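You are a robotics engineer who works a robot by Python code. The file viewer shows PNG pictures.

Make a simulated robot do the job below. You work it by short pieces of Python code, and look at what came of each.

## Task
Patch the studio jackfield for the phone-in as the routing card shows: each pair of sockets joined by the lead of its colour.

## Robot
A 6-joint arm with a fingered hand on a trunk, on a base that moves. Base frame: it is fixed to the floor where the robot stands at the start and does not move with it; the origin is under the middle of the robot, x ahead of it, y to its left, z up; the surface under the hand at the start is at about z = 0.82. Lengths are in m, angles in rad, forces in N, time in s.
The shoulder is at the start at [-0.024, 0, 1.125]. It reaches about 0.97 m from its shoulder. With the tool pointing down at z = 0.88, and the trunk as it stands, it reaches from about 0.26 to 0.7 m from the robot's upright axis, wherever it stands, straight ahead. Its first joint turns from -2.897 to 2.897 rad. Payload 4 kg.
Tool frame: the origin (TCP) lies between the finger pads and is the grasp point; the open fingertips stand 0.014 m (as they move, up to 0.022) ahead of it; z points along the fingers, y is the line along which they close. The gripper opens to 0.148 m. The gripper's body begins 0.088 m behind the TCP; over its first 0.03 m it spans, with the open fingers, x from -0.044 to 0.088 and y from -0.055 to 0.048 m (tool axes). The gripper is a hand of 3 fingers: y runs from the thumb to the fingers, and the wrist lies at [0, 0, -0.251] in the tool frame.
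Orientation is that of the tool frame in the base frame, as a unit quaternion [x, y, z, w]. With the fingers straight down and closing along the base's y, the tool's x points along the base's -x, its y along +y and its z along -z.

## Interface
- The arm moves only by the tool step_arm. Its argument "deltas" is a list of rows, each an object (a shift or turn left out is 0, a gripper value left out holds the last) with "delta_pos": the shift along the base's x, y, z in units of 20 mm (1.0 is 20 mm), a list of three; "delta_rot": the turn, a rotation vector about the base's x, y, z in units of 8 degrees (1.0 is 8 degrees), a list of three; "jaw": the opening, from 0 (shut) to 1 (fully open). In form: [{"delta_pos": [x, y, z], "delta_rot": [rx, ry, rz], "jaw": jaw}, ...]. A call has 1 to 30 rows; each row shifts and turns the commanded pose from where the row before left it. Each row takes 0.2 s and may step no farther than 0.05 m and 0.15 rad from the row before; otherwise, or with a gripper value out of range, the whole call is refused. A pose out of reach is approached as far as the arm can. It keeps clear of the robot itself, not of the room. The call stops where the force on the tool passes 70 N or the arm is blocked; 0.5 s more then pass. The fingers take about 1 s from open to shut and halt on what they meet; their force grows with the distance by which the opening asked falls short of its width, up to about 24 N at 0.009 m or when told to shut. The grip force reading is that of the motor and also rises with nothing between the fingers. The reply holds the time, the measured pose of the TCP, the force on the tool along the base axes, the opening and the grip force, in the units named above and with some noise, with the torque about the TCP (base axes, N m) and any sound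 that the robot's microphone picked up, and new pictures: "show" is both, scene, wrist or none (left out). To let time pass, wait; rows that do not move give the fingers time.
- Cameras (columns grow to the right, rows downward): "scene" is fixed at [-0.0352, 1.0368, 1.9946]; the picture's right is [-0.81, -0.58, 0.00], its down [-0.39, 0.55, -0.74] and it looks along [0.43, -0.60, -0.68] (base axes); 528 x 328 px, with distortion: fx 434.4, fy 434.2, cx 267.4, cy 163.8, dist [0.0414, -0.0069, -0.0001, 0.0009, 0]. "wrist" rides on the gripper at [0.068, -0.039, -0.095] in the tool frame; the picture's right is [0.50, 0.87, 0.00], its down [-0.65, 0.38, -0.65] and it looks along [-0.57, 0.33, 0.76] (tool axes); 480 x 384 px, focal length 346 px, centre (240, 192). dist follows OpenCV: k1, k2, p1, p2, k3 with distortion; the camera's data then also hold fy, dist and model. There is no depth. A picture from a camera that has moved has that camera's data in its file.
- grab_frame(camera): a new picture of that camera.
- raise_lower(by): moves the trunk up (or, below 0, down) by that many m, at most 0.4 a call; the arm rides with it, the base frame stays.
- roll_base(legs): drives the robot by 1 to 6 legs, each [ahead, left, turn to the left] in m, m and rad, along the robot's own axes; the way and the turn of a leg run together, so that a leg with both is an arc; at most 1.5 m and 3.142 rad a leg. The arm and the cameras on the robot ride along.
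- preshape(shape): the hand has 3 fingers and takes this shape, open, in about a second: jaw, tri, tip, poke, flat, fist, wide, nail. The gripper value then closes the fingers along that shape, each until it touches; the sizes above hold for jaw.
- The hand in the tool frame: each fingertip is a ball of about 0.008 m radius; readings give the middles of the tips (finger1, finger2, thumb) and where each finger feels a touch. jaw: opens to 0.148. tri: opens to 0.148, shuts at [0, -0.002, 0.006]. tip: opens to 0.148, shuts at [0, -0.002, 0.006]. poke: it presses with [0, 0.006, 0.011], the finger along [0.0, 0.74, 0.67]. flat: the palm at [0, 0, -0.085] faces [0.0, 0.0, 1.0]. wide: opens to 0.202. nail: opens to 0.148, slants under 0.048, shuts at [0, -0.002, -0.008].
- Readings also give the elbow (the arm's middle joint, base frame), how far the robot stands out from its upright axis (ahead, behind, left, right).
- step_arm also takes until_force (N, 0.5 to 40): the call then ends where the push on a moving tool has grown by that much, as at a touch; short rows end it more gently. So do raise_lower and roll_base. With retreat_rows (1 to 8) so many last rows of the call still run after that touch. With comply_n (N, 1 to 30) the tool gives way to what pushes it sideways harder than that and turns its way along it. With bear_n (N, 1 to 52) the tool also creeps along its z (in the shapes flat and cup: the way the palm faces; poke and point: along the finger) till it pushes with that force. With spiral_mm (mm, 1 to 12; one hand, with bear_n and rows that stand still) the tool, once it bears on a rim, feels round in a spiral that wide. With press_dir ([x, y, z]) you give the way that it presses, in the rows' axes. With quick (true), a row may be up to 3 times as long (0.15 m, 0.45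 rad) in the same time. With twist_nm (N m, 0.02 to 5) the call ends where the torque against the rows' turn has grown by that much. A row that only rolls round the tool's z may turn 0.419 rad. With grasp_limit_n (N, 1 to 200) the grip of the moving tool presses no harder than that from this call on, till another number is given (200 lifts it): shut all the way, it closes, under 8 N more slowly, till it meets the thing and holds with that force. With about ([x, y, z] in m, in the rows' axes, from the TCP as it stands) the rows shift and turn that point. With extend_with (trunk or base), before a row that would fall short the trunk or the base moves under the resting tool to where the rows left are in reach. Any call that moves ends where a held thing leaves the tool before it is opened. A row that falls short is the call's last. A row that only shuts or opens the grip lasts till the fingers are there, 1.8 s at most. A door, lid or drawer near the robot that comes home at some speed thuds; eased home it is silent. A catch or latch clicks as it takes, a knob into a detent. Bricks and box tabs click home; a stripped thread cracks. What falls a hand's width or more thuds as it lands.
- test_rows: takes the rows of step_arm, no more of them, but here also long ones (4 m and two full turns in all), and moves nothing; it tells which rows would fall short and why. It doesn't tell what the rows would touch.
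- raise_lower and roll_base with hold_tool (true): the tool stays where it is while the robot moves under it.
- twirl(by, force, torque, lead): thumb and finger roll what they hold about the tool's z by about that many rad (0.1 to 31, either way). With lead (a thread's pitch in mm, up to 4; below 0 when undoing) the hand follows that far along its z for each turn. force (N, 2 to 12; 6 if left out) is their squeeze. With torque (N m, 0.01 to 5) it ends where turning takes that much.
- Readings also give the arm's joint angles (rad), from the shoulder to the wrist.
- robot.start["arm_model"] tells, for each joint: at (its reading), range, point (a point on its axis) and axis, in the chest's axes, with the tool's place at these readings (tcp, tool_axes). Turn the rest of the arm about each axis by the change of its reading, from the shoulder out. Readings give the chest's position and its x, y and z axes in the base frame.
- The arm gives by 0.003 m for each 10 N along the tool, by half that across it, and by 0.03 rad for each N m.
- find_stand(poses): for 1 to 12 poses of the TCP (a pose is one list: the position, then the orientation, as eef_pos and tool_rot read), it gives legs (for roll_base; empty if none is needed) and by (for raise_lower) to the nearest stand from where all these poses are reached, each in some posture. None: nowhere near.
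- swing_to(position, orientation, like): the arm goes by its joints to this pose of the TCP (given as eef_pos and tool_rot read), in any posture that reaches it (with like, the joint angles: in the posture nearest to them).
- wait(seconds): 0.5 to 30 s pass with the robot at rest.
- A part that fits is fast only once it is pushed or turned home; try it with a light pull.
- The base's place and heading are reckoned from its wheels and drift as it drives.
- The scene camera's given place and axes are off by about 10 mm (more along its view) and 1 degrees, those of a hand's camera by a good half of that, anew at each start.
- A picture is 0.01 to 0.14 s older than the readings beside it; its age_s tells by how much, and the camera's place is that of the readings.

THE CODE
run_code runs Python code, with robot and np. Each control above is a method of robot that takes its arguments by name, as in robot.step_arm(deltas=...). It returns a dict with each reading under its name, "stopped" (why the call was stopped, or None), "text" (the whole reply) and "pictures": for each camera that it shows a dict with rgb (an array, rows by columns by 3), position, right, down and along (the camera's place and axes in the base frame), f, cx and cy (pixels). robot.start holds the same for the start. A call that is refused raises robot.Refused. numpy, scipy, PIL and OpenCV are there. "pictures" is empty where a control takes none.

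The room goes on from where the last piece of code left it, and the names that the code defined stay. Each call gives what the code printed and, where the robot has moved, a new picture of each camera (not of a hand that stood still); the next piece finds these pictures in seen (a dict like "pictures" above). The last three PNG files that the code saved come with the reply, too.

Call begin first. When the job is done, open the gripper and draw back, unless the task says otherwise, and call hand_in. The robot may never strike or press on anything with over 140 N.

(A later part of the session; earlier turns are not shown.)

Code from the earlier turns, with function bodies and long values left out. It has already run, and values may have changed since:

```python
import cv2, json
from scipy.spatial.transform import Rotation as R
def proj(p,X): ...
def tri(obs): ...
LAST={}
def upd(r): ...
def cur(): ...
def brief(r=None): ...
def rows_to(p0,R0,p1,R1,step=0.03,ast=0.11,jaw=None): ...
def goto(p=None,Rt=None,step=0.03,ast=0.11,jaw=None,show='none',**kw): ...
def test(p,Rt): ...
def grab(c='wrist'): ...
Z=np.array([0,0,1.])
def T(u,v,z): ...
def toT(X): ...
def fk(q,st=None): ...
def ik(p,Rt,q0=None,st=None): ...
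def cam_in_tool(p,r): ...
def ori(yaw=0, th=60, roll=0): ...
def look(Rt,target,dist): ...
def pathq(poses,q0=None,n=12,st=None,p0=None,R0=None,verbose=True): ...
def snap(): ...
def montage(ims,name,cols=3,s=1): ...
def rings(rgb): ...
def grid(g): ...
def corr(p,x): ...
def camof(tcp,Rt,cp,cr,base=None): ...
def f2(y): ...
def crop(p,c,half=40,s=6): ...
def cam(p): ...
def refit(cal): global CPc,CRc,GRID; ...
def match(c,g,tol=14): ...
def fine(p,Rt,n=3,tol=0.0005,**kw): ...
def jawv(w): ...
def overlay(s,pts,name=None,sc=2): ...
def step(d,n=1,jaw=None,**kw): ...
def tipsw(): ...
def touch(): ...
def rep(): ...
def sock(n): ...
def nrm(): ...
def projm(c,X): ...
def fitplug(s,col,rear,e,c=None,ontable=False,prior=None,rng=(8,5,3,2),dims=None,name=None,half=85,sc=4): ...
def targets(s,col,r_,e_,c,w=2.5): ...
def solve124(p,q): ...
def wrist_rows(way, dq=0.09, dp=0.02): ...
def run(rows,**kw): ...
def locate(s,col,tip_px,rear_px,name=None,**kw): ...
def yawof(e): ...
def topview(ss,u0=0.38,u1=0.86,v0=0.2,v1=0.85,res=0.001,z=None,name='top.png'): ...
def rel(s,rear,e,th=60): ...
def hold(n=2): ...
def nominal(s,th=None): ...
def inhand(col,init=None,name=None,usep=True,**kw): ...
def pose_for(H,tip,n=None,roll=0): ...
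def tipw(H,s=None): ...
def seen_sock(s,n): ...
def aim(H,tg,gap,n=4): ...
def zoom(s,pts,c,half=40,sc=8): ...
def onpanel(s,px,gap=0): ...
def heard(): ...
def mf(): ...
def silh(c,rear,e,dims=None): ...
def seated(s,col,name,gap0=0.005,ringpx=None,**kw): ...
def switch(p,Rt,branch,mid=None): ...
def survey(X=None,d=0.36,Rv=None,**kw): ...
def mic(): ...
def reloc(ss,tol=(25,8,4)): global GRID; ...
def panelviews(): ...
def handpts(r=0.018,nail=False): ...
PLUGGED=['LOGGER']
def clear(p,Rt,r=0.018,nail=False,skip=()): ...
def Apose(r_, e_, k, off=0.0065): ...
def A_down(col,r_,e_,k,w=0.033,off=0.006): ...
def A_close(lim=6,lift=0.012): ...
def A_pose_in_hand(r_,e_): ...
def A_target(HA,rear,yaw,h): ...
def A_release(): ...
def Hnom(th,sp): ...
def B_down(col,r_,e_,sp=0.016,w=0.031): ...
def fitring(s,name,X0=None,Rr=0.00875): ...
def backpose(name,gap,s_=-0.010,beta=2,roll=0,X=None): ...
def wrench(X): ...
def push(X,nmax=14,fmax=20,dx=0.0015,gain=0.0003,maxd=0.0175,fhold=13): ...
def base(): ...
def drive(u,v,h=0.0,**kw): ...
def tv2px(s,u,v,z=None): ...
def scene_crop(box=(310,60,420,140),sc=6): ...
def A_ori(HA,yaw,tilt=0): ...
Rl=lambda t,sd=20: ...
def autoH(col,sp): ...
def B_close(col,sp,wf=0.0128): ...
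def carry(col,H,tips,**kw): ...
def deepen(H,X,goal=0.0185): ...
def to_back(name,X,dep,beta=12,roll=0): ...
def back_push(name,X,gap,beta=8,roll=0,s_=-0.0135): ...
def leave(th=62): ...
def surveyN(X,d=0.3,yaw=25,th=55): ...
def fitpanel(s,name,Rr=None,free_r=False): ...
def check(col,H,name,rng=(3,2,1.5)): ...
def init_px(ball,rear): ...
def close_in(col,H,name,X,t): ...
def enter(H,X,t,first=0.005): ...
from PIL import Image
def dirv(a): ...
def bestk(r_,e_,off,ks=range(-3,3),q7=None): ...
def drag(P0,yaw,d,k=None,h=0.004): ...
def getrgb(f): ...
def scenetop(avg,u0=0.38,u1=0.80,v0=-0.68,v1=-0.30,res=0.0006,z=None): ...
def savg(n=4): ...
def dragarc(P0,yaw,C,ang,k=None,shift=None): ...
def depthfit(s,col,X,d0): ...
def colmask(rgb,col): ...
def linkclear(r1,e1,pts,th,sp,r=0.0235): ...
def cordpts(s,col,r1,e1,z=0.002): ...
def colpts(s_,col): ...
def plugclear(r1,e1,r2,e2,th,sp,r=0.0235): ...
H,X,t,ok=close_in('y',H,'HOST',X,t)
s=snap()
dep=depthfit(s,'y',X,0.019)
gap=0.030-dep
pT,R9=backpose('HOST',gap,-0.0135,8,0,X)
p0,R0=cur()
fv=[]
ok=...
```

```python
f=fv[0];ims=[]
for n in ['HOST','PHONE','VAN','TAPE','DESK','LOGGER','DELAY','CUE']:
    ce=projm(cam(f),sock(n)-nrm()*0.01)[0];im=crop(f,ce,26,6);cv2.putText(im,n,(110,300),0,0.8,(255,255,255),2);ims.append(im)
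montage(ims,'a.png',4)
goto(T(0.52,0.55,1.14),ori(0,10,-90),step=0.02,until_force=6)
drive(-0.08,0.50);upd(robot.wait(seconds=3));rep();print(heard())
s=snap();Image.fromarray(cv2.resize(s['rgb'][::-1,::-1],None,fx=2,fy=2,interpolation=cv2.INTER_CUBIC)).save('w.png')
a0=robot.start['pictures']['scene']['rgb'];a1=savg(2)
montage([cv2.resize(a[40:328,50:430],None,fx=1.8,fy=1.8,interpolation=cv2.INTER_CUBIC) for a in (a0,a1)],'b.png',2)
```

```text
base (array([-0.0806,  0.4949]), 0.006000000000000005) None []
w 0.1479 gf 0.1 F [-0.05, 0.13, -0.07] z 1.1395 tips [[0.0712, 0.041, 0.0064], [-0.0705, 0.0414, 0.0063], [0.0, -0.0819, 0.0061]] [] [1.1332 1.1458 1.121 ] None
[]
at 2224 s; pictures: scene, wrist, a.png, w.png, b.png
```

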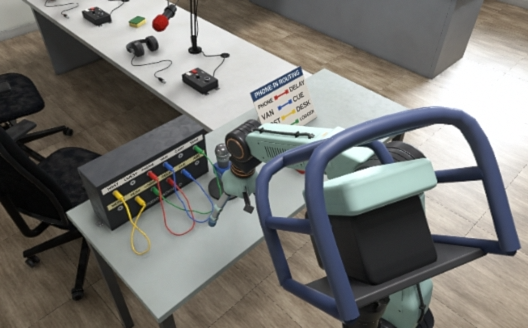

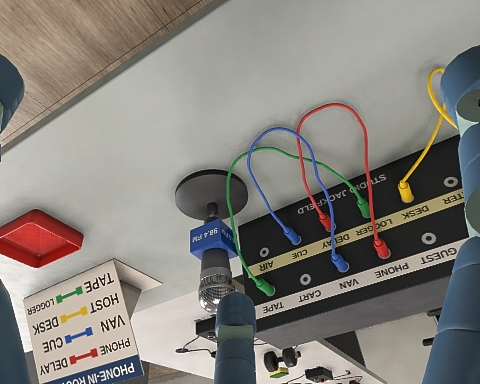

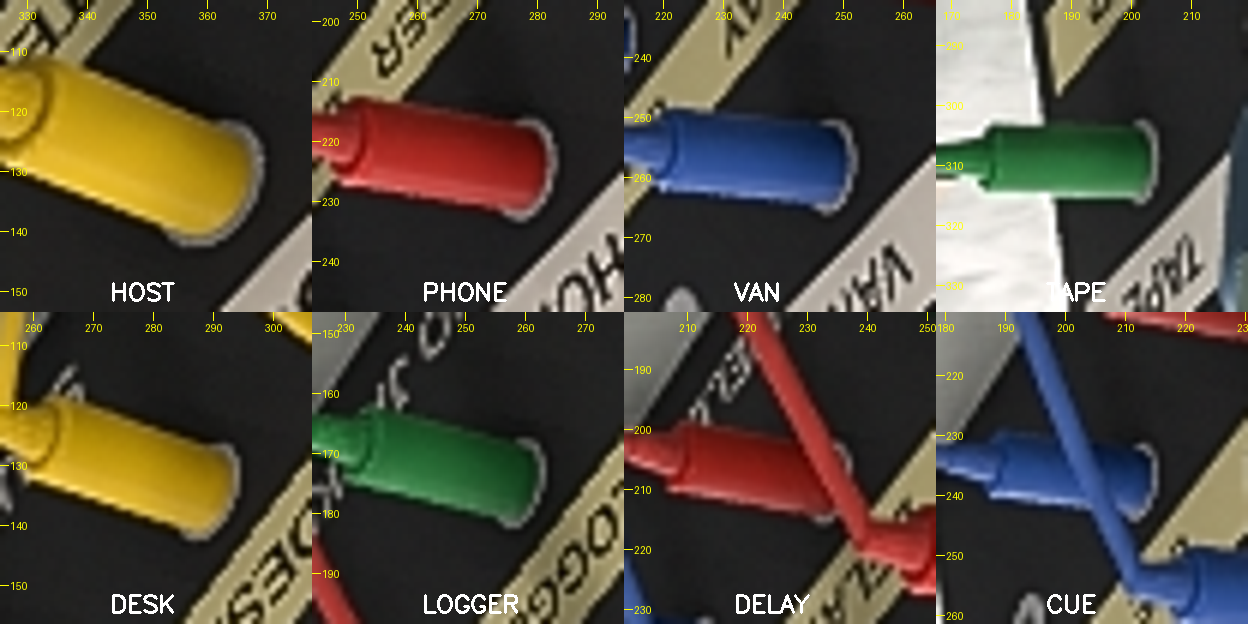

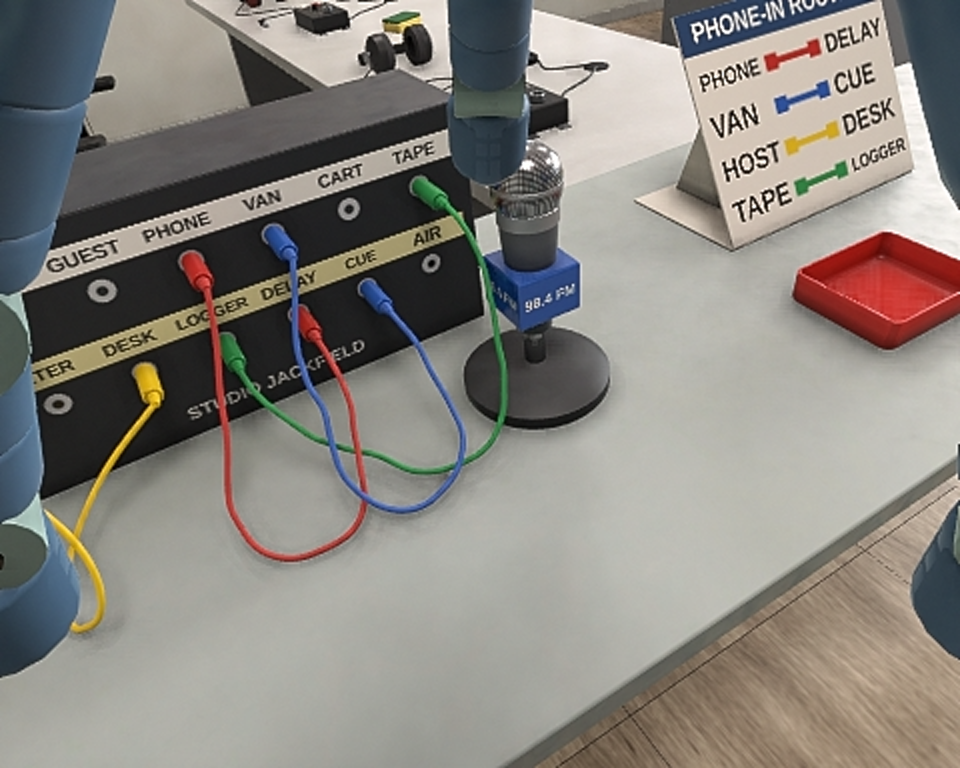

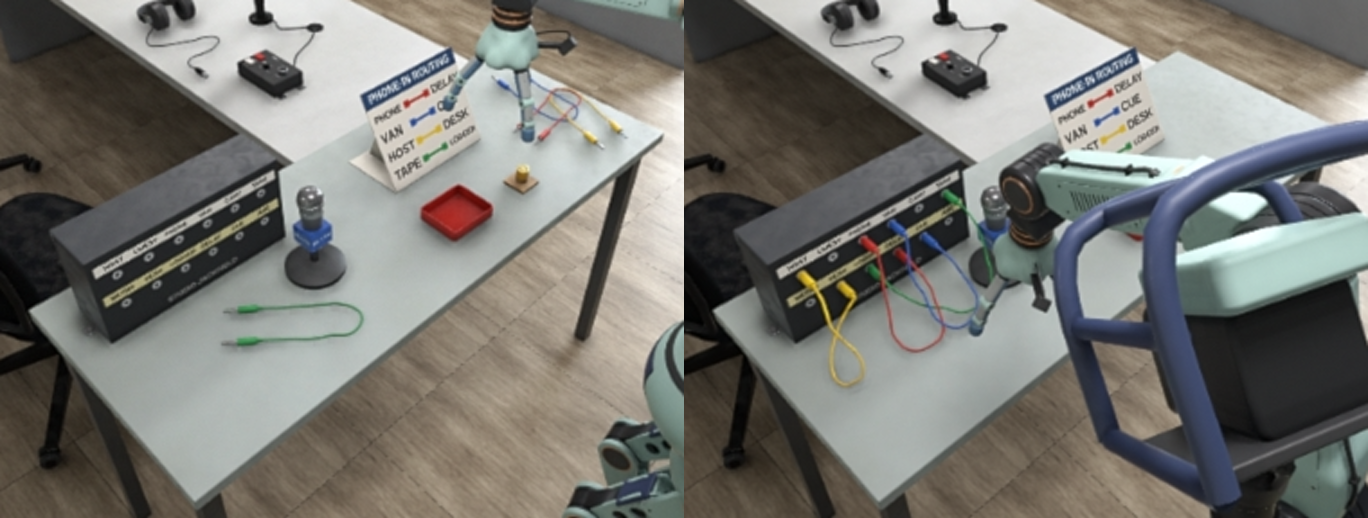

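Request:
hand_in()

```text
Handed in.
```

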